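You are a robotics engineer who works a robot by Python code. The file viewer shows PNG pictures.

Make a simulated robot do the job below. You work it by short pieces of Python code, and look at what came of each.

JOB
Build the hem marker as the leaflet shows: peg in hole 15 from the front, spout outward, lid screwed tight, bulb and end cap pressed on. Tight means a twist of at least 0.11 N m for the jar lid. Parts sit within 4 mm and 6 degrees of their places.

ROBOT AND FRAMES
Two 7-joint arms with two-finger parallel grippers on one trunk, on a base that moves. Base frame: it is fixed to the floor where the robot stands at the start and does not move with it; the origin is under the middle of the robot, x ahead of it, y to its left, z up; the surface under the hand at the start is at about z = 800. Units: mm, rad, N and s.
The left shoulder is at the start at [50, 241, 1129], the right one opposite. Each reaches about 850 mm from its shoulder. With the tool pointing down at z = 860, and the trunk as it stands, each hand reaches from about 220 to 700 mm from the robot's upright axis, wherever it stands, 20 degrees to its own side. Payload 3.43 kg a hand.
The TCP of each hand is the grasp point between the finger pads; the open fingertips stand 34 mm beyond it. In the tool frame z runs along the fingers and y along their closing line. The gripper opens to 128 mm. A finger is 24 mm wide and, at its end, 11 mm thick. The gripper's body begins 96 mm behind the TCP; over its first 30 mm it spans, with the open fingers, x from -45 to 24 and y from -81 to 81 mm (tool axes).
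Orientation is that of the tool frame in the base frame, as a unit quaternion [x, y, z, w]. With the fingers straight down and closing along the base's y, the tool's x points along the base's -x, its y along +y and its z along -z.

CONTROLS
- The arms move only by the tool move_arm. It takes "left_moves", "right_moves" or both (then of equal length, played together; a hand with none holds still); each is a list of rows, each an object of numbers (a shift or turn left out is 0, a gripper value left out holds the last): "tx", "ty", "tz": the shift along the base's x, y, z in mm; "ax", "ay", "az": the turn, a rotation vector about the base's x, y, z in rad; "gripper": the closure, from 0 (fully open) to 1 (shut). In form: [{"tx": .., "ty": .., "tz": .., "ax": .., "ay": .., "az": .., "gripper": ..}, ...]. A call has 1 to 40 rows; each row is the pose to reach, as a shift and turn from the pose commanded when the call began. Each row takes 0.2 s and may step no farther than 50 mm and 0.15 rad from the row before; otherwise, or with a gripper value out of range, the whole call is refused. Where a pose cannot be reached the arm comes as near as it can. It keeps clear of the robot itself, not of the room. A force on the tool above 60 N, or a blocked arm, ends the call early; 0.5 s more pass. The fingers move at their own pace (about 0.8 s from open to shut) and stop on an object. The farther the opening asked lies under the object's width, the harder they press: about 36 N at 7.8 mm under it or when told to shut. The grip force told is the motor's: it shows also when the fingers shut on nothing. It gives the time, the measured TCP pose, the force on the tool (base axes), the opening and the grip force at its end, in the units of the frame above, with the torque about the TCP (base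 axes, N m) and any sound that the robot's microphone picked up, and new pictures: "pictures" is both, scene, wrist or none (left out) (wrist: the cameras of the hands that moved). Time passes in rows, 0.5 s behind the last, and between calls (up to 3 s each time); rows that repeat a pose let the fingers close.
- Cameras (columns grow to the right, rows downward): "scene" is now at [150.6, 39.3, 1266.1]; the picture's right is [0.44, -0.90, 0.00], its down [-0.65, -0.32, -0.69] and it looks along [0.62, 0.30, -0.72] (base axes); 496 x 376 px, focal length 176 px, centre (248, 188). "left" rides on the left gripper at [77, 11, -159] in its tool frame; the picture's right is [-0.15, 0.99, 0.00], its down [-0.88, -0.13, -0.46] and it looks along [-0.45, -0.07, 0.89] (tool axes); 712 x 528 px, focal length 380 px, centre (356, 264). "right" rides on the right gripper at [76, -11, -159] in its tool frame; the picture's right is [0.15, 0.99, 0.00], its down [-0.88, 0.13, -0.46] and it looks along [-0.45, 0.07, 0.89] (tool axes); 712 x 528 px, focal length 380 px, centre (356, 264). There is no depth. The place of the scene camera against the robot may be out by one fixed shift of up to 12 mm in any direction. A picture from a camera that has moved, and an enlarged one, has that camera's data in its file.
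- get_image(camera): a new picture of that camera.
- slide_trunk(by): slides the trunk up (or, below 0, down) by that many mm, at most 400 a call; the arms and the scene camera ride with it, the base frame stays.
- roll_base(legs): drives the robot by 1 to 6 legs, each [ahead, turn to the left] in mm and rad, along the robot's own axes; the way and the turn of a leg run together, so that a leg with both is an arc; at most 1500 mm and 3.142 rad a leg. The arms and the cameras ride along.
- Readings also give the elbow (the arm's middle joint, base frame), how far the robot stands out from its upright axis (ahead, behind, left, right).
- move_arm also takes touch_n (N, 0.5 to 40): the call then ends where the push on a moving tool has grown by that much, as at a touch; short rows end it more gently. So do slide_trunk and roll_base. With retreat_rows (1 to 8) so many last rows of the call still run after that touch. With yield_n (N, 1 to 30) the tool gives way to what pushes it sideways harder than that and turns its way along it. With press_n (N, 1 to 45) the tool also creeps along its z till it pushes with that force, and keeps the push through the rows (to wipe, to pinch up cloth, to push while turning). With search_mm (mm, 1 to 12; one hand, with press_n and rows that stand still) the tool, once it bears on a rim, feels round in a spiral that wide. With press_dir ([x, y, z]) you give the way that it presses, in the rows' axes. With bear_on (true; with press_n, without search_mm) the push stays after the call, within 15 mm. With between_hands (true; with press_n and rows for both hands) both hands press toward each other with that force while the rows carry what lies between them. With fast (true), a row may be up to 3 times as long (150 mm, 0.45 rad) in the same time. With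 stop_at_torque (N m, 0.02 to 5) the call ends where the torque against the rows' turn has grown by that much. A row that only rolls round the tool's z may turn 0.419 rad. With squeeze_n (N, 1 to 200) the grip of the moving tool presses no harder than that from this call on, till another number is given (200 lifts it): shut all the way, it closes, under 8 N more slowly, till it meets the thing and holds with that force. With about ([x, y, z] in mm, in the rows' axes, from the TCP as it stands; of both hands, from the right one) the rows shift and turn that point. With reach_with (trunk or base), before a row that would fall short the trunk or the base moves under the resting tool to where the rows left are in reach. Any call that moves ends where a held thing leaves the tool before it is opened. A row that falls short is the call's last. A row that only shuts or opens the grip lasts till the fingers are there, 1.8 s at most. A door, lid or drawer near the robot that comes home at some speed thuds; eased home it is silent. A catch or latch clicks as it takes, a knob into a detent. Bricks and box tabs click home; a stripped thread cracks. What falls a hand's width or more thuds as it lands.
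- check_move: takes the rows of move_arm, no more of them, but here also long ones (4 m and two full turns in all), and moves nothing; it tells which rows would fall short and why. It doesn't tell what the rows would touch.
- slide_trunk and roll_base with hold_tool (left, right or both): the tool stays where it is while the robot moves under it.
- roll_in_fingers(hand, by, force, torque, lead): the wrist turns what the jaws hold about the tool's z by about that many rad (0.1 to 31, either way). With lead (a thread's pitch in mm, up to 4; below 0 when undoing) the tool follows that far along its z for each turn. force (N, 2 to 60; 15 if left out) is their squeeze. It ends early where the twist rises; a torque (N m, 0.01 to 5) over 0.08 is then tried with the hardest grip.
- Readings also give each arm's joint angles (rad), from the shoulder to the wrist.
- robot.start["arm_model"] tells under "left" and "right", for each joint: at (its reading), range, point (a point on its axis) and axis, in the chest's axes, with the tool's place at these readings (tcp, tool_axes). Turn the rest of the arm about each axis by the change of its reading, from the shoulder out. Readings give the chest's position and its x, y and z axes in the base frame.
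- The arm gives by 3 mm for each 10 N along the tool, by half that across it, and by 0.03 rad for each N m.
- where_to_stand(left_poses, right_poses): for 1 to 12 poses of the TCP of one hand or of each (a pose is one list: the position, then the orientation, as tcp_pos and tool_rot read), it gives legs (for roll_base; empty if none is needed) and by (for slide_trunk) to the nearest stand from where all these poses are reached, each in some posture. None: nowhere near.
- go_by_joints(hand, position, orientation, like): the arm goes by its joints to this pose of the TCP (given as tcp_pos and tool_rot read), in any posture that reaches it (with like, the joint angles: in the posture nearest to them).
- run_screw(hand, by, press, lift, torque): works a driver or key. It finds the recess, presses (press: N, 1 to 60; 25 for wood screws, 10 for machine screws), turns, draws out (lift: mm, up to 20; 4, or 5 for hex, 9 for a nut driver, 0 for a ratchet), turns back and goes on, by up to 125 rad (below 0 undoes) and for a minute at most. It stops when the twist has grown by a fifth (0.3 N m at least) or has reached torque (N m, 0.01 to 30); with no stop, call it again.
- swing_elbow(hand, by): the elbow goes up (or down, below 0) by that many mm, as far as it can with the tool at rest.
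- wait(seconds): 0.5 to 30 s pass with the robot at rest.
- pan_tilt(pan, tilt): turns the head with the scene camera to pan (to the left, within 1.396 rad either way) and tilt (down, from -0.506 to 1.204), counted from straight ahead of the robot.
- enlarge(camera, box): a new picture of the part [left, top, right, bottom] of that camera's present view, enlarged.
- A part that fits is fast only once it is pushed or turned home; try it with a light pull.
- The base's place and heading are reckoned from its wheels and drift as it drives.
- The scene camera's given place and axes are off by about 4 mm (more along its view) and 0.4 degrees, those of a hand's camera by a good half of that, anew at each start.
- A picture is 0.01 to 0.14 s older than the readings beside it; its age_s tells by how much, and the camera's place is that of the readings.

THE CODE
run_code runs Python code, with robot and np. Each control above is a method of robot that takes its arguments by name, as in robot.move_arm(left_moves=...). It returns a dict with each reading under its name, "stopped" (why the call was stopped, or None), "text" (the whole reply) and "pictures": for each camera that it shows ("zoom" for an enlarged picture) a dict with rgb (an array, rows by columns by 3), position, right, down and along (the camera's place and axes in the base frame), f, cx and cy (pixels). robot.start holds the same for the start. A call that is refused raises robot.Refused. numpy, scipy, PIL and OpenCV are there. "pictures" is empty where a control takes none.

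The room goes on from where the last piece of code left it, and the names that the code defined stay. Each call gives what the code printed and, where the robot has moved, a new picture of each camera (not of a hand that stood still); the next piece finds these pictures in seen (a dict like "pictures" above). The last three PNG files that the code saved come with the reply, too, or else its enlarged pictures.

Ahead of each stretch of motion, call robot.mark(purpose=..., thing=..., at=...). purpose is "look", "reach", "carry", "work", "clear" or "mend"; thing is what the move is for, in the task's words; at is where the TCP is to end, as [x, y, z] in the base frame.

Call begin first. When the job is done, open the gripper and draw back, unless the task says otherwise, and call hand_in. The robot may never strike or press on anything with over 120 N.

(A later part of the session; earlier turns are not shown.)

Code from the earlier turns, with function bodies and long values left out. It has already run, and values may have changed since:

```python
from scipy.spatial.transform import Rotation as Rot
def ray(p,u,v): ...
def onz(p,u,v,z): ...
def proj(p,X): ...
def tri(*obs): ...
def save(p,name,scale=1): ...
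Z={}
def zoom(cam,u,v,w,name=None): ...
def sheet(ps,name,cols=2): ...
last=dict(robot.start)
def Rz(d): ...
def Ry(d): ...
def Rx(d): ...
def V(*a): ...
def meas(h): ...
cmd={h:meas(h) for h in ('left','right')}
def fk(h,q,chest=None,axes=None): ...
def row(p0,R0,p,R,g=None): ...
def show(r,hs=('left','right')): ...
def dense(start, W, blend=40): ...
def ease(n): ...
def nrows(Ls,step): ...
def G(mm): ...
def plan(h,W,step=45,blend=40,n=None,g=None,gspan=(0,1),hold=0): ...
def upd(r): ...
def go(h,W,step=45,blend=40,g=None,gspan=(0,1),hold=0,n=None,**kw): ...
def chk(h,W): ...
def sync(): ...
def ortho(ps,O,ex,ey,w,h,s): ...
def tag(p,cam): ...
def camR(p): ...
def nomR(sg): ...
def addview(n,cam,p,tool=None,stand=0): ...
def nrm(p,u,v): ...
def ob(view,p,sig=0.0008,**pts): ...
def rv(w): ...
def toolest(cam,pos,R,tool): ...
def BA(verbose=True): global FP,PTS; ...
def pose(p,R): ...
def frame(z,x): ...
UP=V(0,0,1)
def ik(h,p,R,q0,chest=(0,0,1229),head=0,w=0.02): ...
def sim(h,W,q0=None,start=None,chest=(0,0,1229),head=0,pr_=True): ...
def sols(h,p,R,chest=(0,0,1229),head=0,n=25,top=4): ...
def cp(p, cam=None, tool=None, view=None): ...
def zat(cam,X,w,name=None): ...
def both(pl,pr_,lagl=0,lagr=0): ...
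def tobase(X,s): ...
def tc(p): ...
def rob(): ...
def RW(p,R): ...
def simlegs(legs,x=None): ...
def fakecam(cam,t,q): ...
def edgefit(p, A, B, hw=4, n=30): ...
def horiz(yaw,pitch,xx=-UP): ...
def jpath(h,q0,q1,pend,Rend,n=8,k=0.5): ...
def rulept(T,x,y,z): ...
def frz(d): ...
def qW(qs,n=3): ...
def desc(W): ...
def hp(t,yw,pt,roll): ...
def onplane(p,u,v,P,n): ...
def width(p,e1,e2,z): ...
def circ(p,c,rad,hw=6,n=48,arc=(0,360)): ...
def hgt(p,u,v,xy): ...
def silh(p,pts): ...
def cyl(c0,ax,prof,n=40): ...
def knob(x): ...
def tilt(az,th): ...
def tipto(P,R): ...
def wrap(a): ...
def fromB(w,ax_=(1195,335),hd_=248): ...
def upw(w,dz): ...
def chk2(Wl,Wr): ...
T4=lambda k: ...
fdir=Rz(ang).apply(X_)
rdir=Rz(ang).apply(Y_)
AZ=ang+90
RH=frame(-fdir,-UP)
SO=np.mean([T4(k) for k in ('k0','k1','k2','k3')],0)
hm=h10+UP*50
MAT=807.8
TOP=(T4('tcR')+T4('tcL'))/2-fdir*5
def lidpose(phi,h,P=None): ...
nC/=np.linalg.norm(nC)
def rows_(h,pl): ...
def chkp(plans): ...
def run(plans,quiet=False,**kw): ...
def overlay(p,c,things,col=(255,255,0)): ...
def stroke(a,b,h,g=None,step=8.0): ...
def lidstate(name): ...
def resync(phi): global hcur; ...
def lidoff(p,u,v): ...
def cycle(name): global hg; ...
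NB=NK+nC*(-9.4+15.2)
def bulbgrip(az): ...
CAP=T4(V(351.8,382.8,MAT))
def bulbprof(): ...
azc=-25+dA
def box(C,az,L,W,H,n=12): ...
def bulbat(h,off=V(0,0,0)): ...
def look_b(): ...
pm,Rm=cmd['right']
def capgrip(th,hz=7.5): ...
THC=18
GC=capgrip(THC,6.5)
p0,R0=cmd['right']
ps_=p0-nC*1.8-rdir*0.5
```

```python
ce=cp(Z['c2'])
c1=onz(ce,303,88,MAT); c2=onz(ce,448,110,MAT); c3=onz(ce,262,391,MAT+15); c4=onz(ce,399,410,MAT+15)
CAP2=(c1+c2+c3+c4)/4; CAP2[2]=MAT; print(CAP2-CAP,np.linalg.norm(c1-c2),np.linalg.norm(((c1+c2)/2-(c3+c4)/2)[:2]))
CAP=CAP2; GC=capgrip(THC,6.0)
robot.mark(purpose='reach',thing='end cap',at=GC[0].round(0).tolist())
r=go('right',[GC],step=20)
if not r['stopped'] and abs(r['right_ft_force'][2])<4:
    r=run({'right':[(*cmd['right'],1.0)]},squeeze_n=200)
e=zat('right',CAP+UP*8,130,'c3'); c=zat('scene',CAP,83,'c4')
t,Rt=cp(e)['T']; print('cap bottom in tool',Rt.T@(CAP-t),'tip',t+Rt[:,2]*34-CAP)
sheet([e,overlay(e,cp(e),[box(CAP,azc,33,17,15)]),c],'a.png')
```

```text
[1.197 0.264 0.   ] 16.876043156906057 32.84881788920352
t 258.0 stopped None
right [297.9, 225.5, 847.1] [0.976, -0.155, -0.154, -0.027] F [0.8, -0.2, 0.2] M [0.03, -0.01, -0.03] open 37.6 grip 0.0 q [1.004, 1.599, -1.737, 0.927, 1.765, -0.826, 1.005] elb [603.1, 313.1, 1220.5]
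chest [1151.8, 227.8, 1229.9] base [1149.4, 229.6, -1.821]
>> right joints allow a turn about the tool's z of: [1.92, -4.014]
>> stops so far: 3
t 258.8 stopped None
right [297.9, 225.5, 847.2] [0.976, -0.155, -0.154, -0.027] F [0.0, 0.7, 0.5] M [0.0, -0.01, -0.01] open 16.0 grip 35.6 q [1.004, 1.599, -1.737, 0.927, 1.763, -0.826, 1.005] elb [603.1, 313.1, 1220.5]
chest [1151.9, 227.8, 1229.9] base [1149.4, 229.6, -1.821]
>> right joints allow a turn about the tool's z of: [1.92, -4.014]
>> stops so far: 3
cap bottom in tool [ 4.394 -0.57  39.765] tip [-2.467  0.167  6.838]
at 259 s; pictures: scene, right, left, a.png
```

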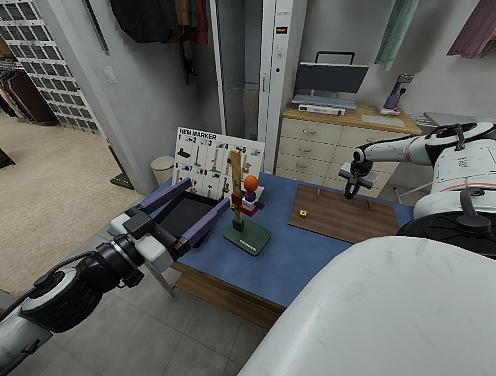

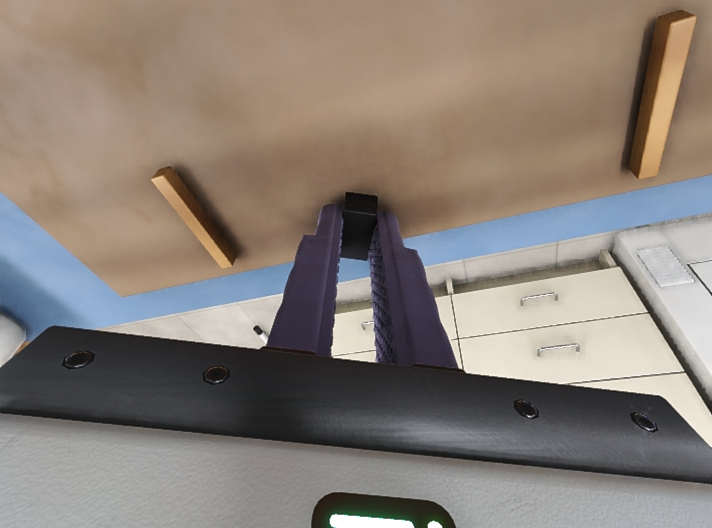

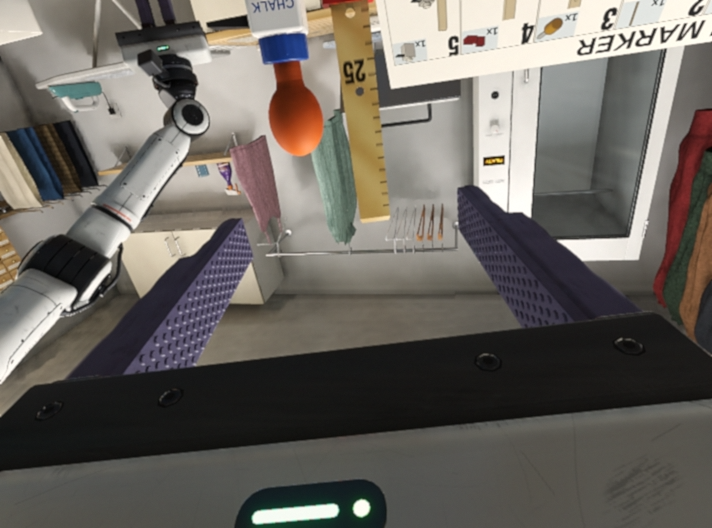

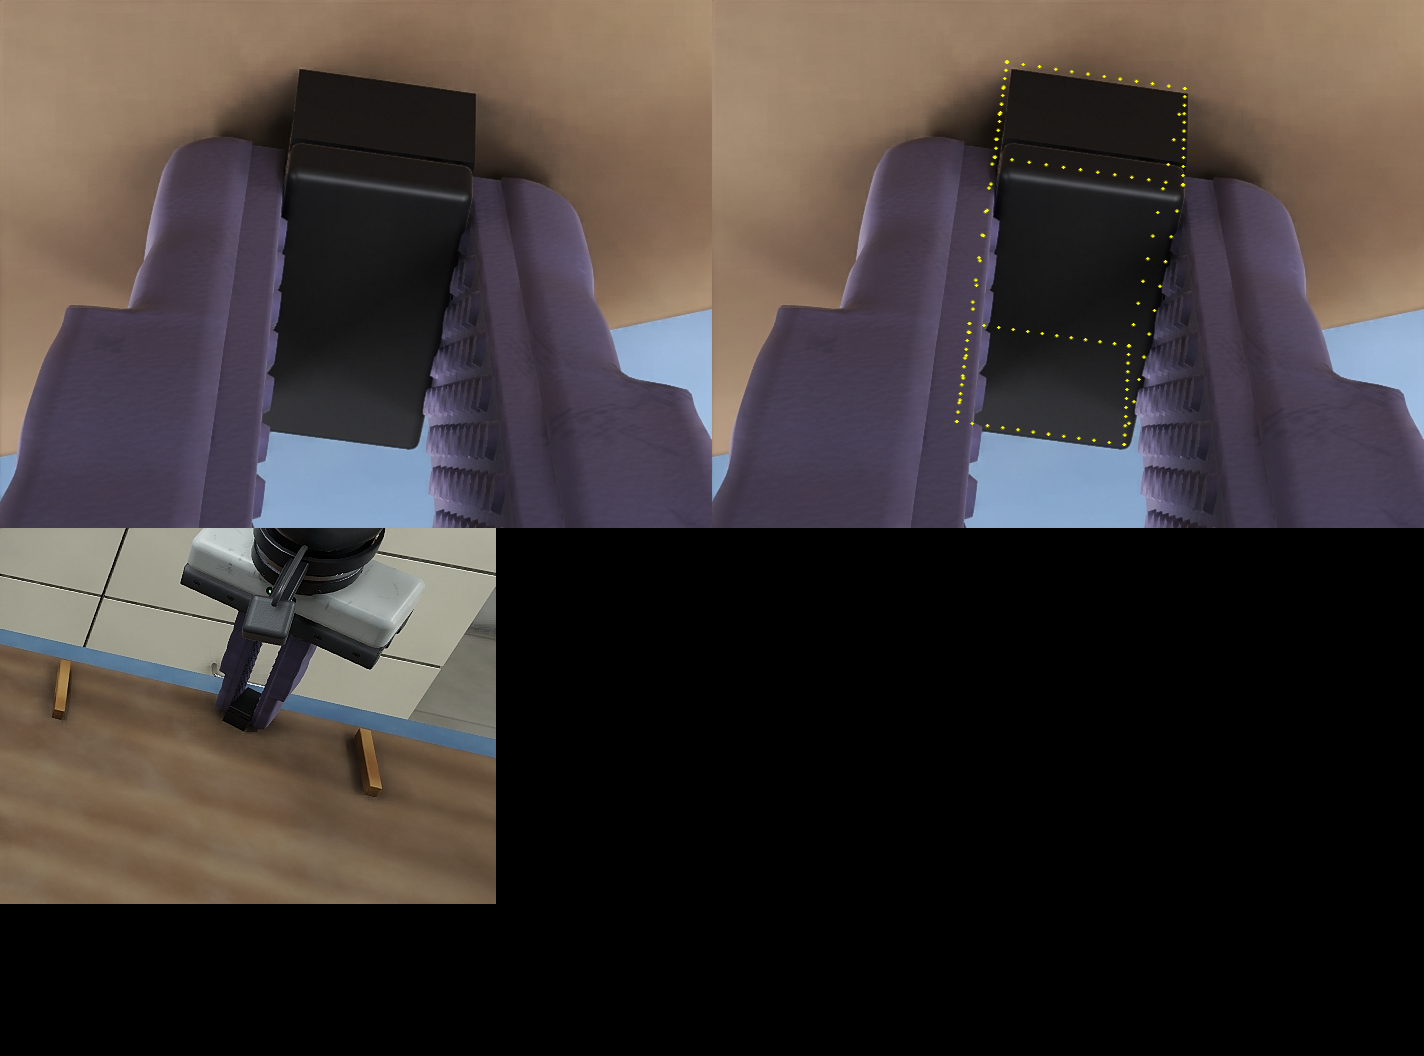

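```python
cT=V(3.8,-0.2,39.6); cax=Rt.T@UP
Rq=tilt(AZ,THC); w=np.cross(Rq.apply(cax),UP); Rq=Rot.from_rotvec(w)*Rq; print(w)
def capat(h): return (TOP+UP*h-Rq.apply(cT),Rq)
H=capat(7)
H=(H[0]+fdir*0.8+rdir*1.2,H[1])
W=[upw(cmd['right'],110),(V(560,40,1210),tilt(50,THC)),(capat(42)[0]+rdir*6,Rq),H]
pr=plan('right',W,step=42,blend=28)
if chkp({'right':pr}):
    robot.mark(purpose='carry',thing='end cap',at=H[0].round(0).tolist())
    r=run({'right':pr})
def look_c():
    a=zat('right',TOP,119,'q1'); b=zat('left',TOP,119,'q2'); c=zat('scene',TOP,83,'q3')
    t,Rt=cp(a)['T']; cb=t+Rt@cT; print('pred cap bottom-top',frz(cb-TOP))
    sheet([a,b,c],'a.png')
look_c()
```

```text
[ 0.     0.005 -0.   ]
20 every row is in reach
t 264.9 stopped None
right [700.1, -117.9, 1200.3] [0.73, 0.665, -0.12, 0.105] F [-0.9, 0.5, 0.1] M [0.02, -0.01, 0.01] open 16.0 grip 36.1 q [-0.206, 2.168, 0.482, 1.857, 2.079, -1.304, 0.36] elb [646.5, 249.3, 1404.7]
chest [1151.9, 227.8, 1229.9] base [1149.4, 229.6, -1.821]
>> right joints allow a turn about the tool's z of: [2.967, -3.491]
>> stops so far: 3
pred cap bottom-top [-1.18 -0.07  8.45]
at 265 s; pictures: scene, right, a.png
```

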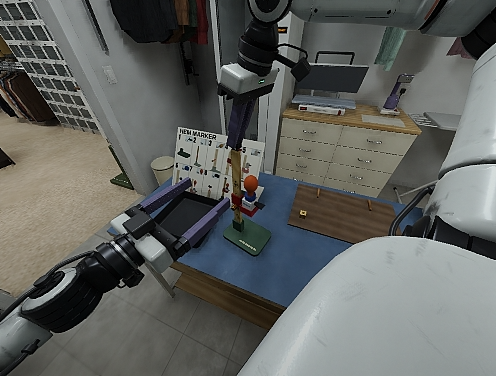

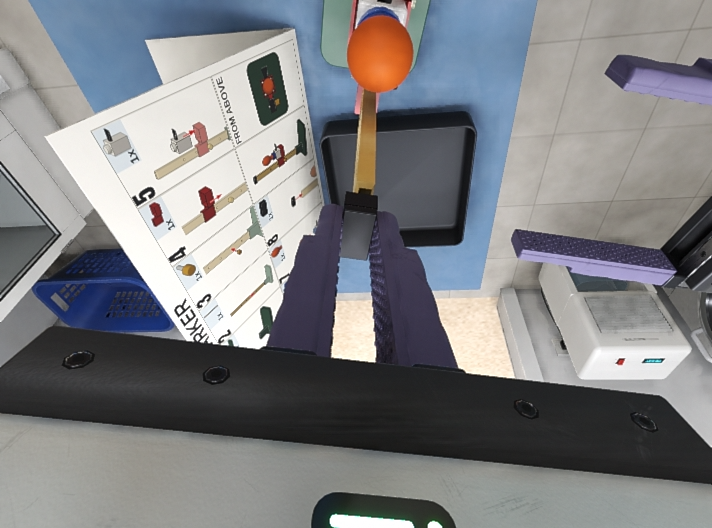

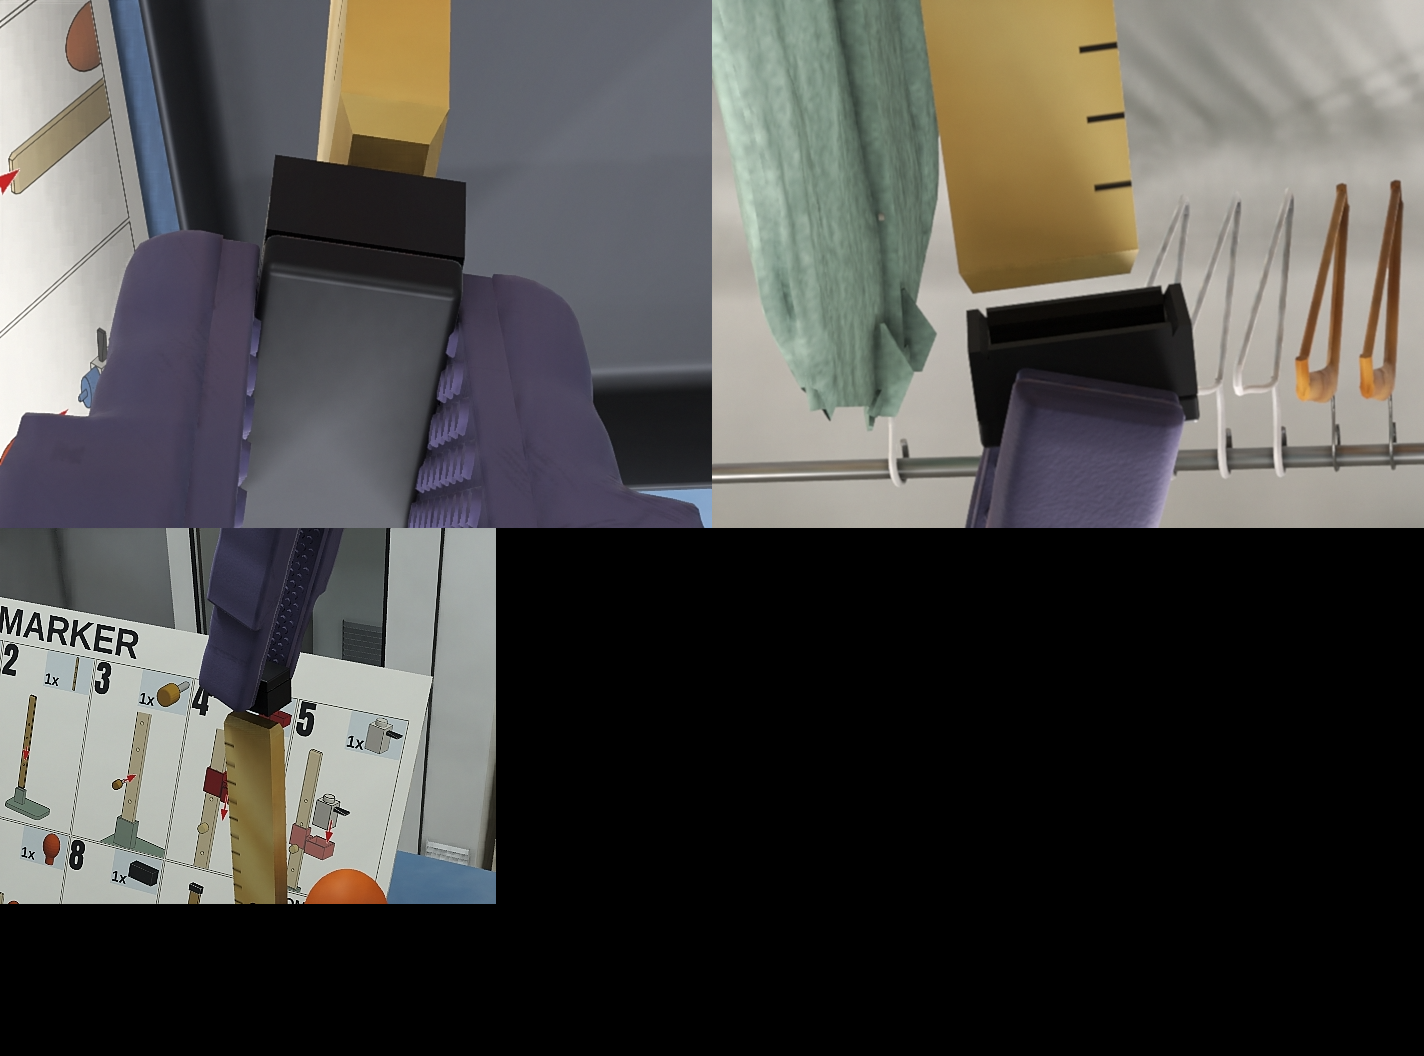

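```python
cl=cp(Z['q2']); cr=cp(Z['q1'])
df=-1.5
for it in range(3):
    ra=onplane(cl,975-712,292,TOP+fdir*3.5,fdir); rb=onplane(cl,1131-712,273,TOP+fdir*3.5,fdir); rt=(ra+rb)/2-fdir*3.5
    ka=onplane(cl,967-712,311,TOP+fdir*(df-8.5),fdir); kb=onplane(cl,1180-712,284,TOP+fdir*(df-8.5),fdir)
    kc=onplane(cl,969-712,353,TOP+fdir*(df+8.5),fdir); kd=onplane(cl,1191-712,326,TOP+fdir*(df+8.5),fdir)
    kk=(ka+kb+kc+kd)/4; dl=frz(kk-rt)
    sa=onplane(cr,353,134,rt+rdir*11.5,rdir); sb=onplane(cr,430,145,rt+rdir*11.5,rdir)
    ta=onplane(cr,275,156,kk+rdir*16.5,rdir); tb=onplane(cr,466,183,kk+rdir*16.5,rdir)
    dr_=frz((ta+tb)/2-(sa+sb)/2); df=dr_[0]
print('rule top vs TOP',frz(rt-TOP),'rule edge',frz(ra-rb),'cap edges',frz(ka-kb),frz(kc-kd))
print('left',dl,'right',dr_,frz(sb-sa),frz(tb-ta))
print('yaw',frz(onz(cr,430,145,1153)-onz(cr,353,134,1153)),frz(onz(cr,466,183,1161)-onz(cr,275,156,1161)))
```

```text
rule top vs TOP [0.   2.75 0.92] rule edge [-0.   22.87 -0.43] cap edges [ 0.   32.72 -0.43] [-0.   32.6  -0.57]
left [-1.88 -2.79  8.2 ] right [-1.88  2.21  8.35] [ 7.06  0.   -0.05] [16.87  0.   -0.13]
yaw [7.06 0.03 0.  ] [16.89  0.09  0.  ]
at 265 s; pictures: none, as the robot has not moved
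```

```python
p0,R0=cmd['right']
tgt=(p0+fdir*1.5+rdir*2.6-UP*7,R0)
robot.mark(purpose='carry',thing='end cap',at=tgt[0].round(0).tolist())
r=go('right',[tgt],n=3)
look_c()
```

```text
t 265.8 stopped None
right [702.1, -115.8, 1193.0] [0.73, 0.665, -0.119, 0.105] F [0.2, -0.3, 0.1] M [0.05, -0.02, -0.05] open 16.0 grip 35.9 q [-0.202, 2.157, 0.471, 1.883, 2.065, -1.29, 0.375] elb [648.5, 252.9, 1399.3]
chest [1151.9, 227.8, 1229.9] base [1149.4, 229.6, -1.821]
>> right joints allow a turn about the tool's z of: [2.793, -3.491]
>> stops so far: 3
pred cap bottom-top [0.94 2.07 1.31]
at 266 s; pictures: scene, right, a.png
```

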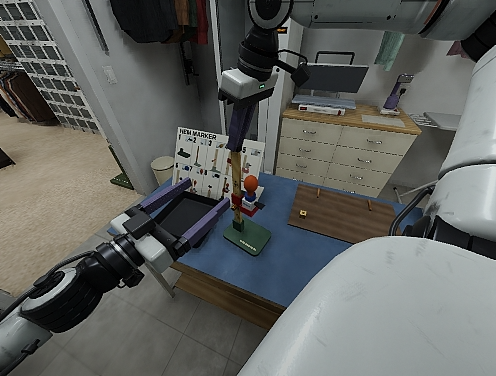

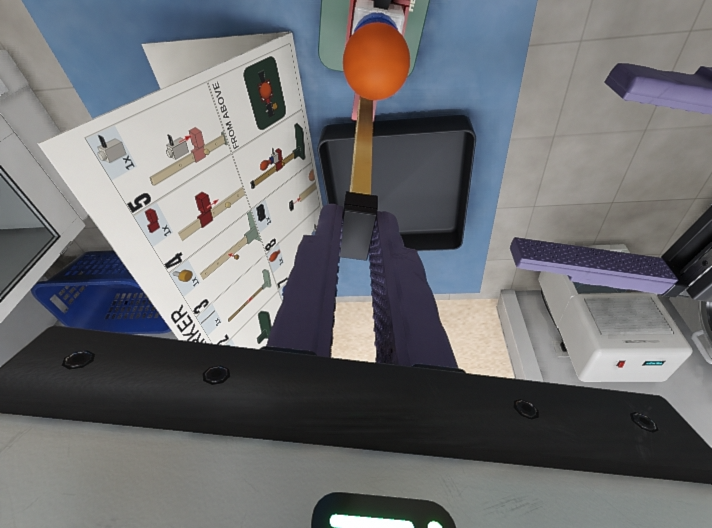

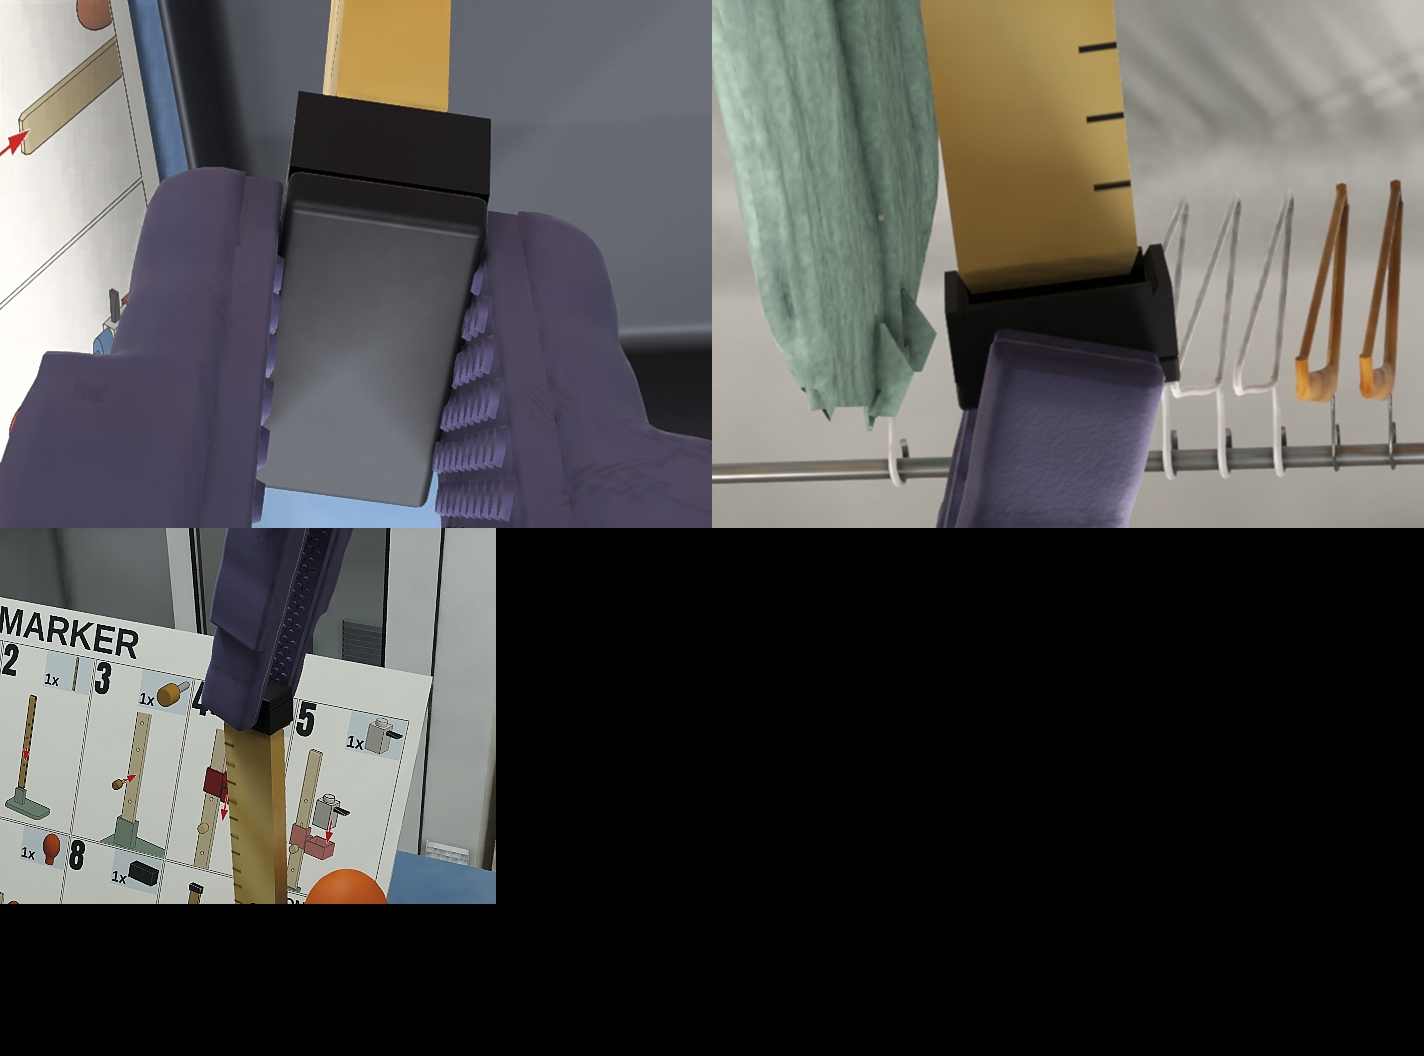

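```python
p0,R0=cmd['right']
nR=UP+rdir*0.01
p1=p0-fdir*0.3+rdir*0.5
rows=[(p1-nR*h,R0,None) for h in (1,3,5.5,8,10.5,12.5)]
robot.mark(purpose='work',thing='end cap',at=rows[-1][0].round(0).tolist())
r=run({'right':rows},touch_n=7)
look_c()
```

```text
t 267.5 stopped None
right [700.4, -115.0, 1183.0] [0.729, 0.666, -0.12, 0.102] F [-0.7, 0.7, 4.4] M [-0.02, 0.0, -0.02] open 16.0 grip 36.1 q [-0.206, 2.149, 0.456, 1.908, 2.039, -1.271, 0.387] elb [646.5, 251.8, 1397.5]
chest [1152.2, 227.9, 1229.9] base [1149.4, 229.6, -1.821]
>> right joints allow a turn about the tool's z of: [2.793, -3.491]
>> stops so far: 3
pred cap bottom-top [-0.04  3.36 -9.12]
at 268 s; pictures: scene, right, a.png
```

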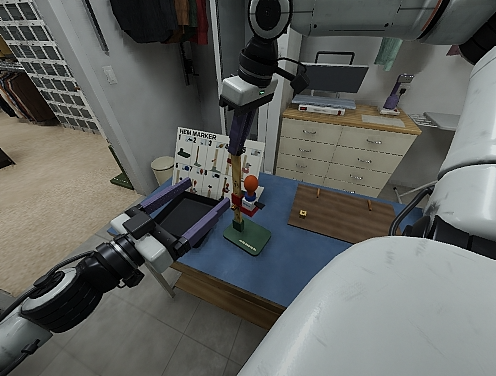

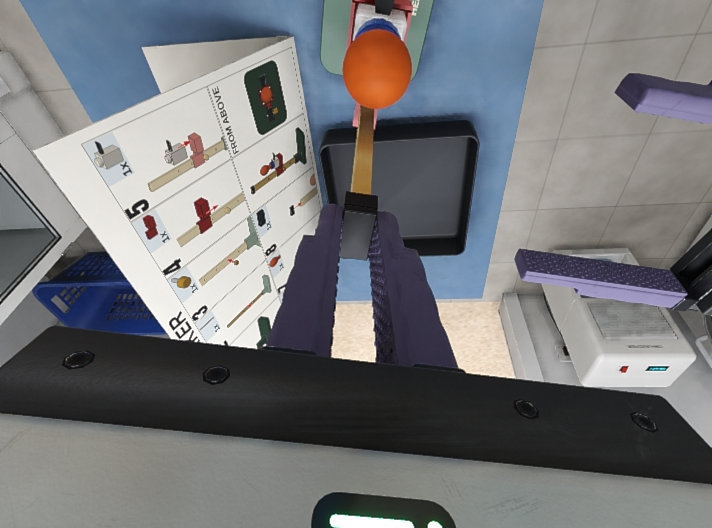

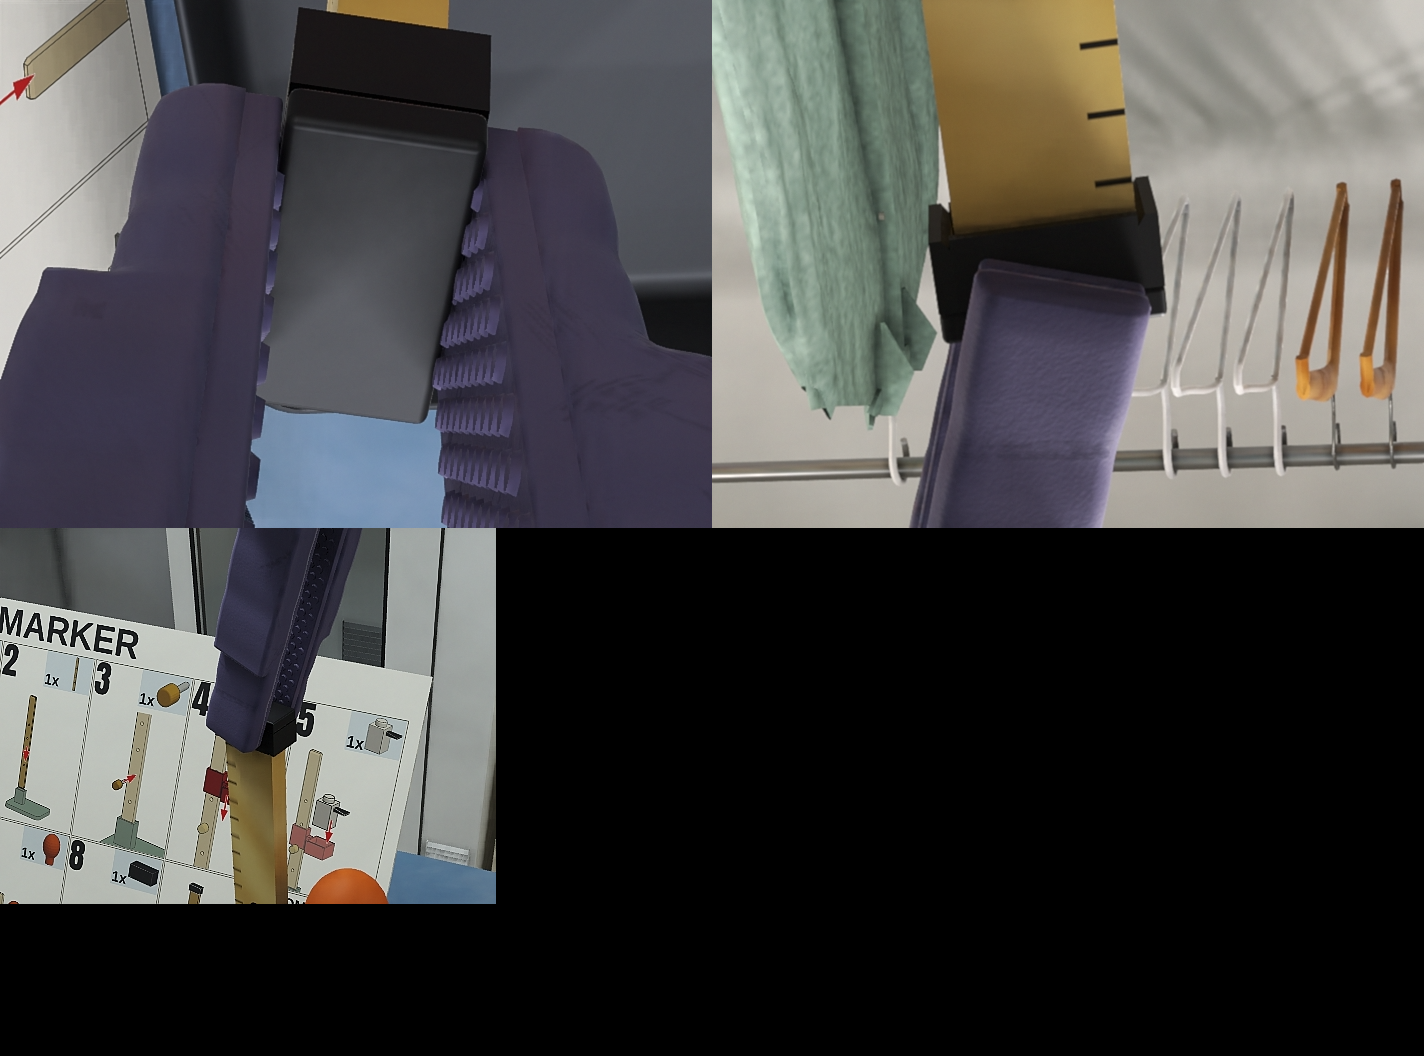

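```python
p0,R0=cmd['right']
robot.mark(purpose='work',thing='end cap',at=(p0-nR*1).round(0).tolist())
r=run({'right':[(p0,R0,None)]*6},press_n=15,press_dir=(-nR/np.linalg.norm(nR)).tolist())
print(r['right_mean force'])
look_c()
```

```text
t 268.9 stopped None
right [703.3, -115.1, 1181.8] [0.729, 0.665, -0.124, 0.103] F [2.0, 0.9, 15.3] M [0.02, -0.02, -0.01] open 16.0 grip 35.6 q [-0.208, 2.143, 0.454, 1.915, 2.032, -1.26, 0.391] elb [645.1, 250.9, 1399.4]
chest [1153.1, 228.9, 1228.7] base [1149.4, 229.6, -1.821]
>> right joints allow a turn about the tool's z of: [2.793, -3.491]
>> heard: snap
>> stops so far: 3
[-0.29, 0.12, 12.16]
pred cap bottom-top [ 1.41  2.46 -9.74]
at 269 s; pictures: scene, a.png
```

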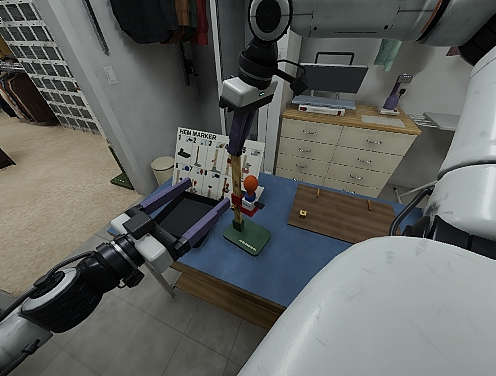

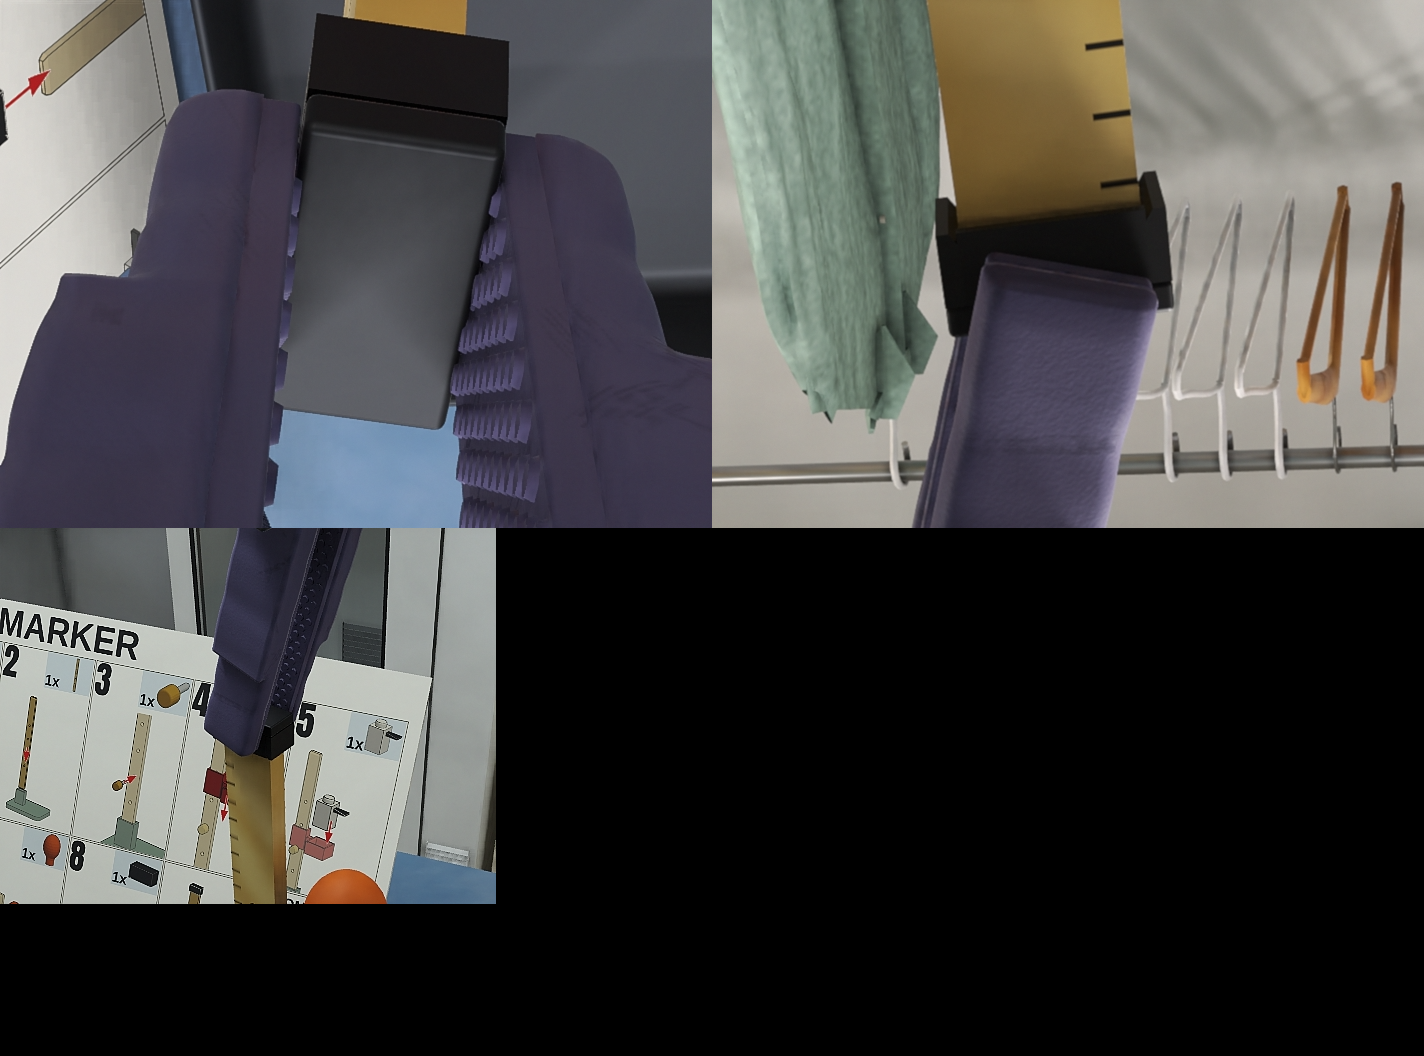

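```python
pm,Rm=cmd['right']
robot.mark(purpose='work',thing='end cap',at=(pm+nR*1).round(0).tolist())
r=run({'right':[(pm+nR*h,Rm,None) for h in (3,6,8,8,8)]})
print(r.get('right_mean force'),cmd['right'][0])
look_c()
```

```text
t 270.0 stopped None
right [702.9, -114.8, 1182.0] [0.73, 0.665, -0.12, 0.102] F [0.0, -1.3, 1.9] M [-0.14, -0.01, 0.02] open 16.0 grip 36.3 q [-0.206, 2.147, 0.456, 1.911, 2.039, -1.269, 0.391] elb [648.3, 252.2, 1399.0]
chest [1151.5, 228.0, 1230.6] base [1149.4, 229.6, -1.821]
>> right joints allow a turn about the tool's z of: [2.793, -3.491]
>> stops so far: 3
[0.09, -0.82, 2.23] [ 703.307 -115.02  1189.8  ]
pred cap bottom-top [ 1.3   3.66 -9.81]
at 270 s; pictures: scene, a.png
```

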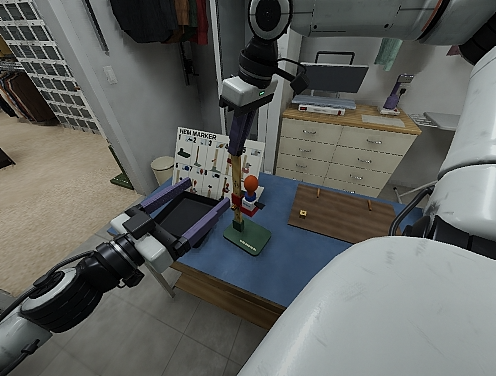

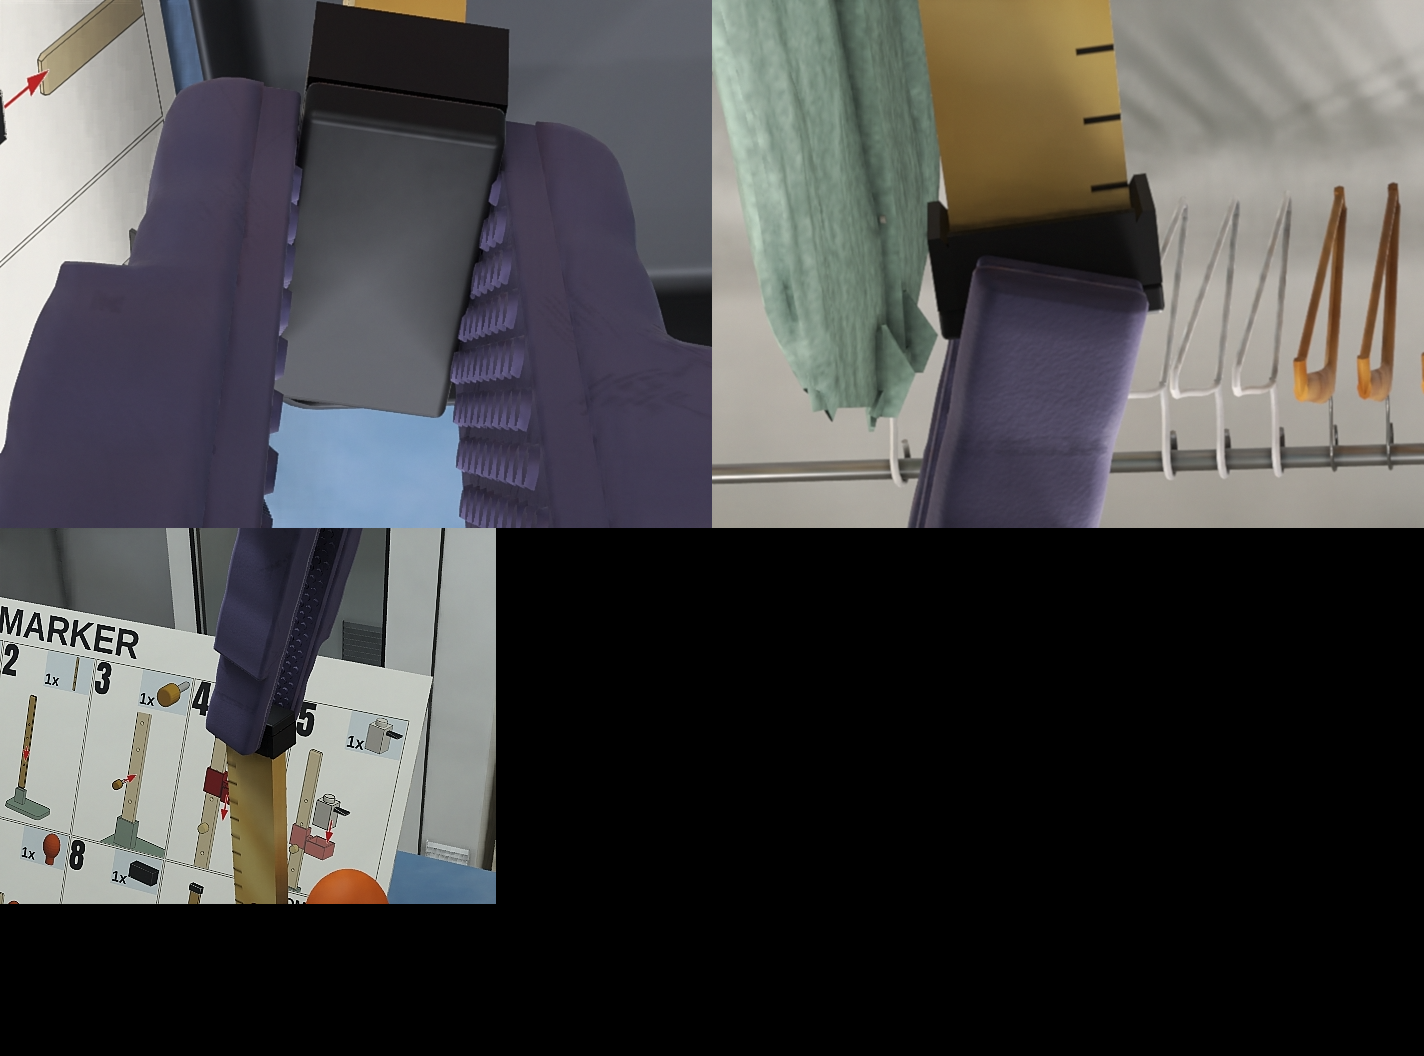

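```python
cmd['right']=meas('right'); pm,Rm=cmd['right']
q_=pm+nR*2.6-rdir*0.8
r=run({'right':[(q_,Rm,None)]*3})
print(r.get('right_mean force'))
look_c()
```

```text
t 270.7 stopped None
right [701.4, -115.4, 1182.8] [0.73, 0.665, -0.119, 0.102] F [-0.4, -1.2, -3.7] M [-0.15, 0.0, 0.02] open 16.0 grip 36.2 q [-0.208, 2.149, 0.457, 1.908, 2.04, -1.271, 0.389] elb [646.8, 249.7, 1398.8]
chest [1151.1, 227.7, 1230.5] base [1149.4, 229.6, -1.821]
>> right joints allow a turn about the tool's z of: [2.793, -3.491]
>> stops so far: 3
[0.21, -0.7, -3.44]
pred cap bottom-top [-0.05  2.64 -9.57]
at 271 s; pictures: scene, left, a.png
```

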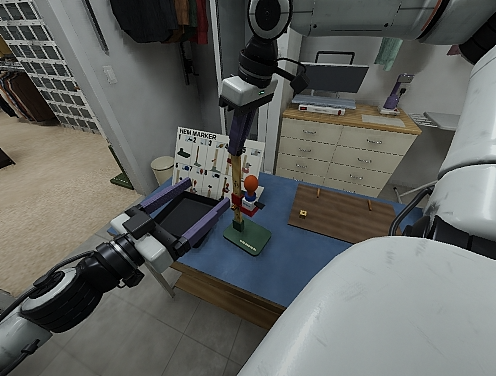

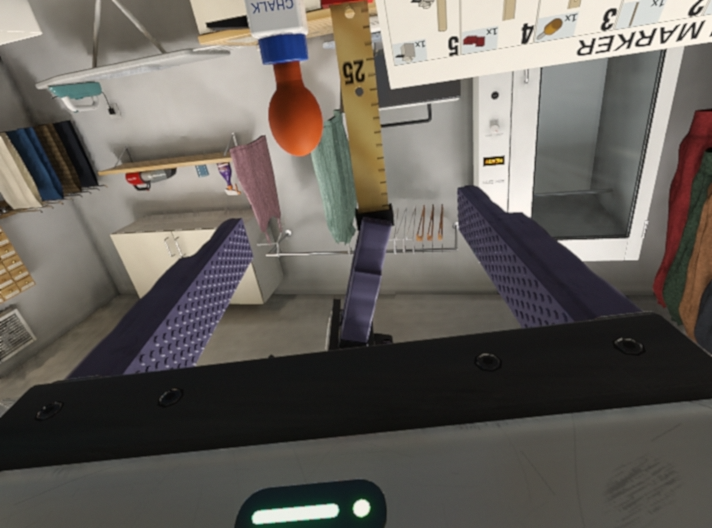

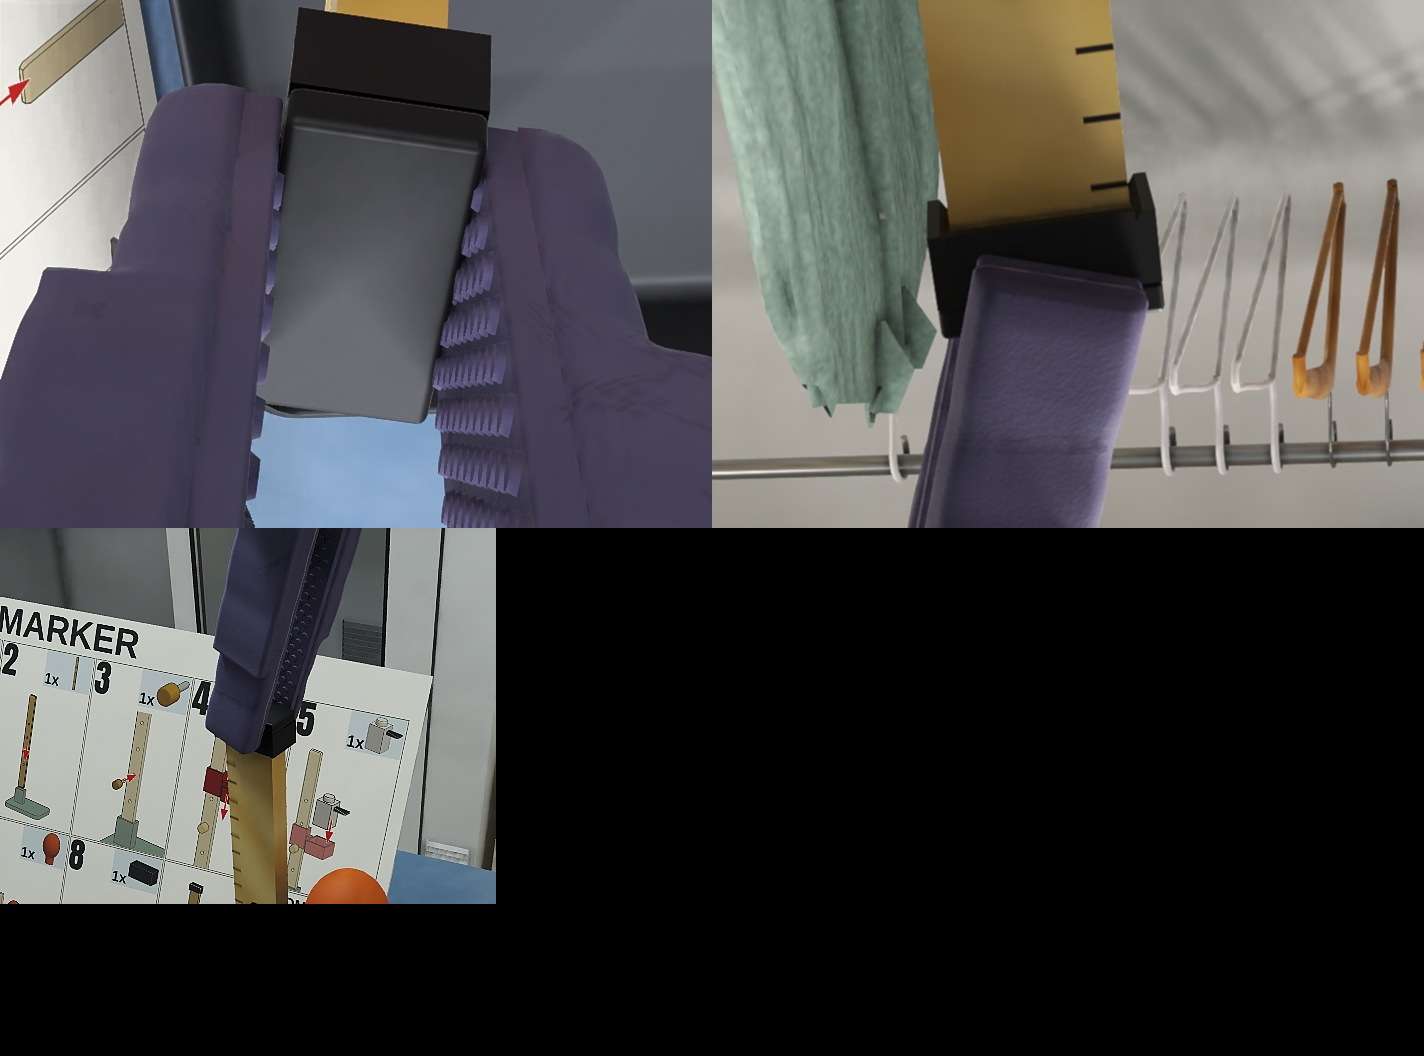

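```python
p0,R0=cmd['right']
ps_=p0-nR*1.8
endR=(ps_-R0.apply(UP)*55+rdir*130,R0)
robot.mark(purpose='clear',thing='end cap',at=endR[0].round(0).tolist())
r=run({'right':[(ps_,R0,None),(ps_,R0,G(50))]})
if last['right_opening']>42:
    endL=(V(SO[0],SO[1],1000)+fdir*190-rdir*50,RH)
    pr=plan('right',[(ps_-R0.apply(UP)*55,R0),endR],step=32,blend=22,g=0.0,gspan=(0.3,1))
    pl=plan('left',[endL],n=len(pr),g=0.0)
    P=both(pl,pr)
    if chkp(P):
        r=run(P)
        a=zat('left',hm+fdir*10,119,'f1'); b=zat('scene',hm+fdir*10,83,'f2'); c=zat('left',TOP,119,'f3'); d=zat('left',hm+UP*90+rdir*20,400,'f4')
        sheet([a,b,c,d],'a.png')
```

```text
t 271.6 stopped None
right [701.4, -115.8, 1182.8] [0.73, 0.665, -0.119, 0.102] F [-0.2, -0.5, 0.4] M [0.01, -0.02, 0.02] open 50.0 grip 0.0 q [-0.209, 2.149, 0.457, 1.908, 2.04, -1.269, 0.389] elb [646.8, 249.7, 1398.8]
chest [1151.4, 228.0, 1230.7] base [1149.4, 229.6, -1.821]
>> right joints allow a turn about the tool's z of: [2.793, -3.491]
>> stops so far: 3
8 every row is in reach
t 273.7 stopped None
left [883.5, -192.9, 1006.7] [-0.705, 0.034, 0.708, 0.032] F [0.6, -0.3, -0.1] M [0.03, 0.02, -0.01] open 128.0 grip 0.1 q [0.944, 0.375, -1.426, 1.489, -0.136, 0.333, 1.112] elb [1404.2, -136.8, 1057.7]
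right [716.2, 30.5, 1233.6] [0.729, 0.666, -0.121, 0.103] F [-0.5, -1.0, -0.8] M [-0.01, -0.04, -0.01] open 127.8 grip 0.0 q [0.513, 1.744, 0.314, 2.168, 2.051, -1.857, 0.532] elb [615.0, 328.4, 1290.9]
chest [1151.4, 228.0, 1230.7] base [1149.4, 229.6, -1.821]
>> left joints allow a turn about the tool's z of: [4.887, -2.793]
>> right joints allow a turn about the tool's z of: [2.967, -3.491]
>> stops so far: 3
at 274 s; pictures: scene, right, left, a.png
```

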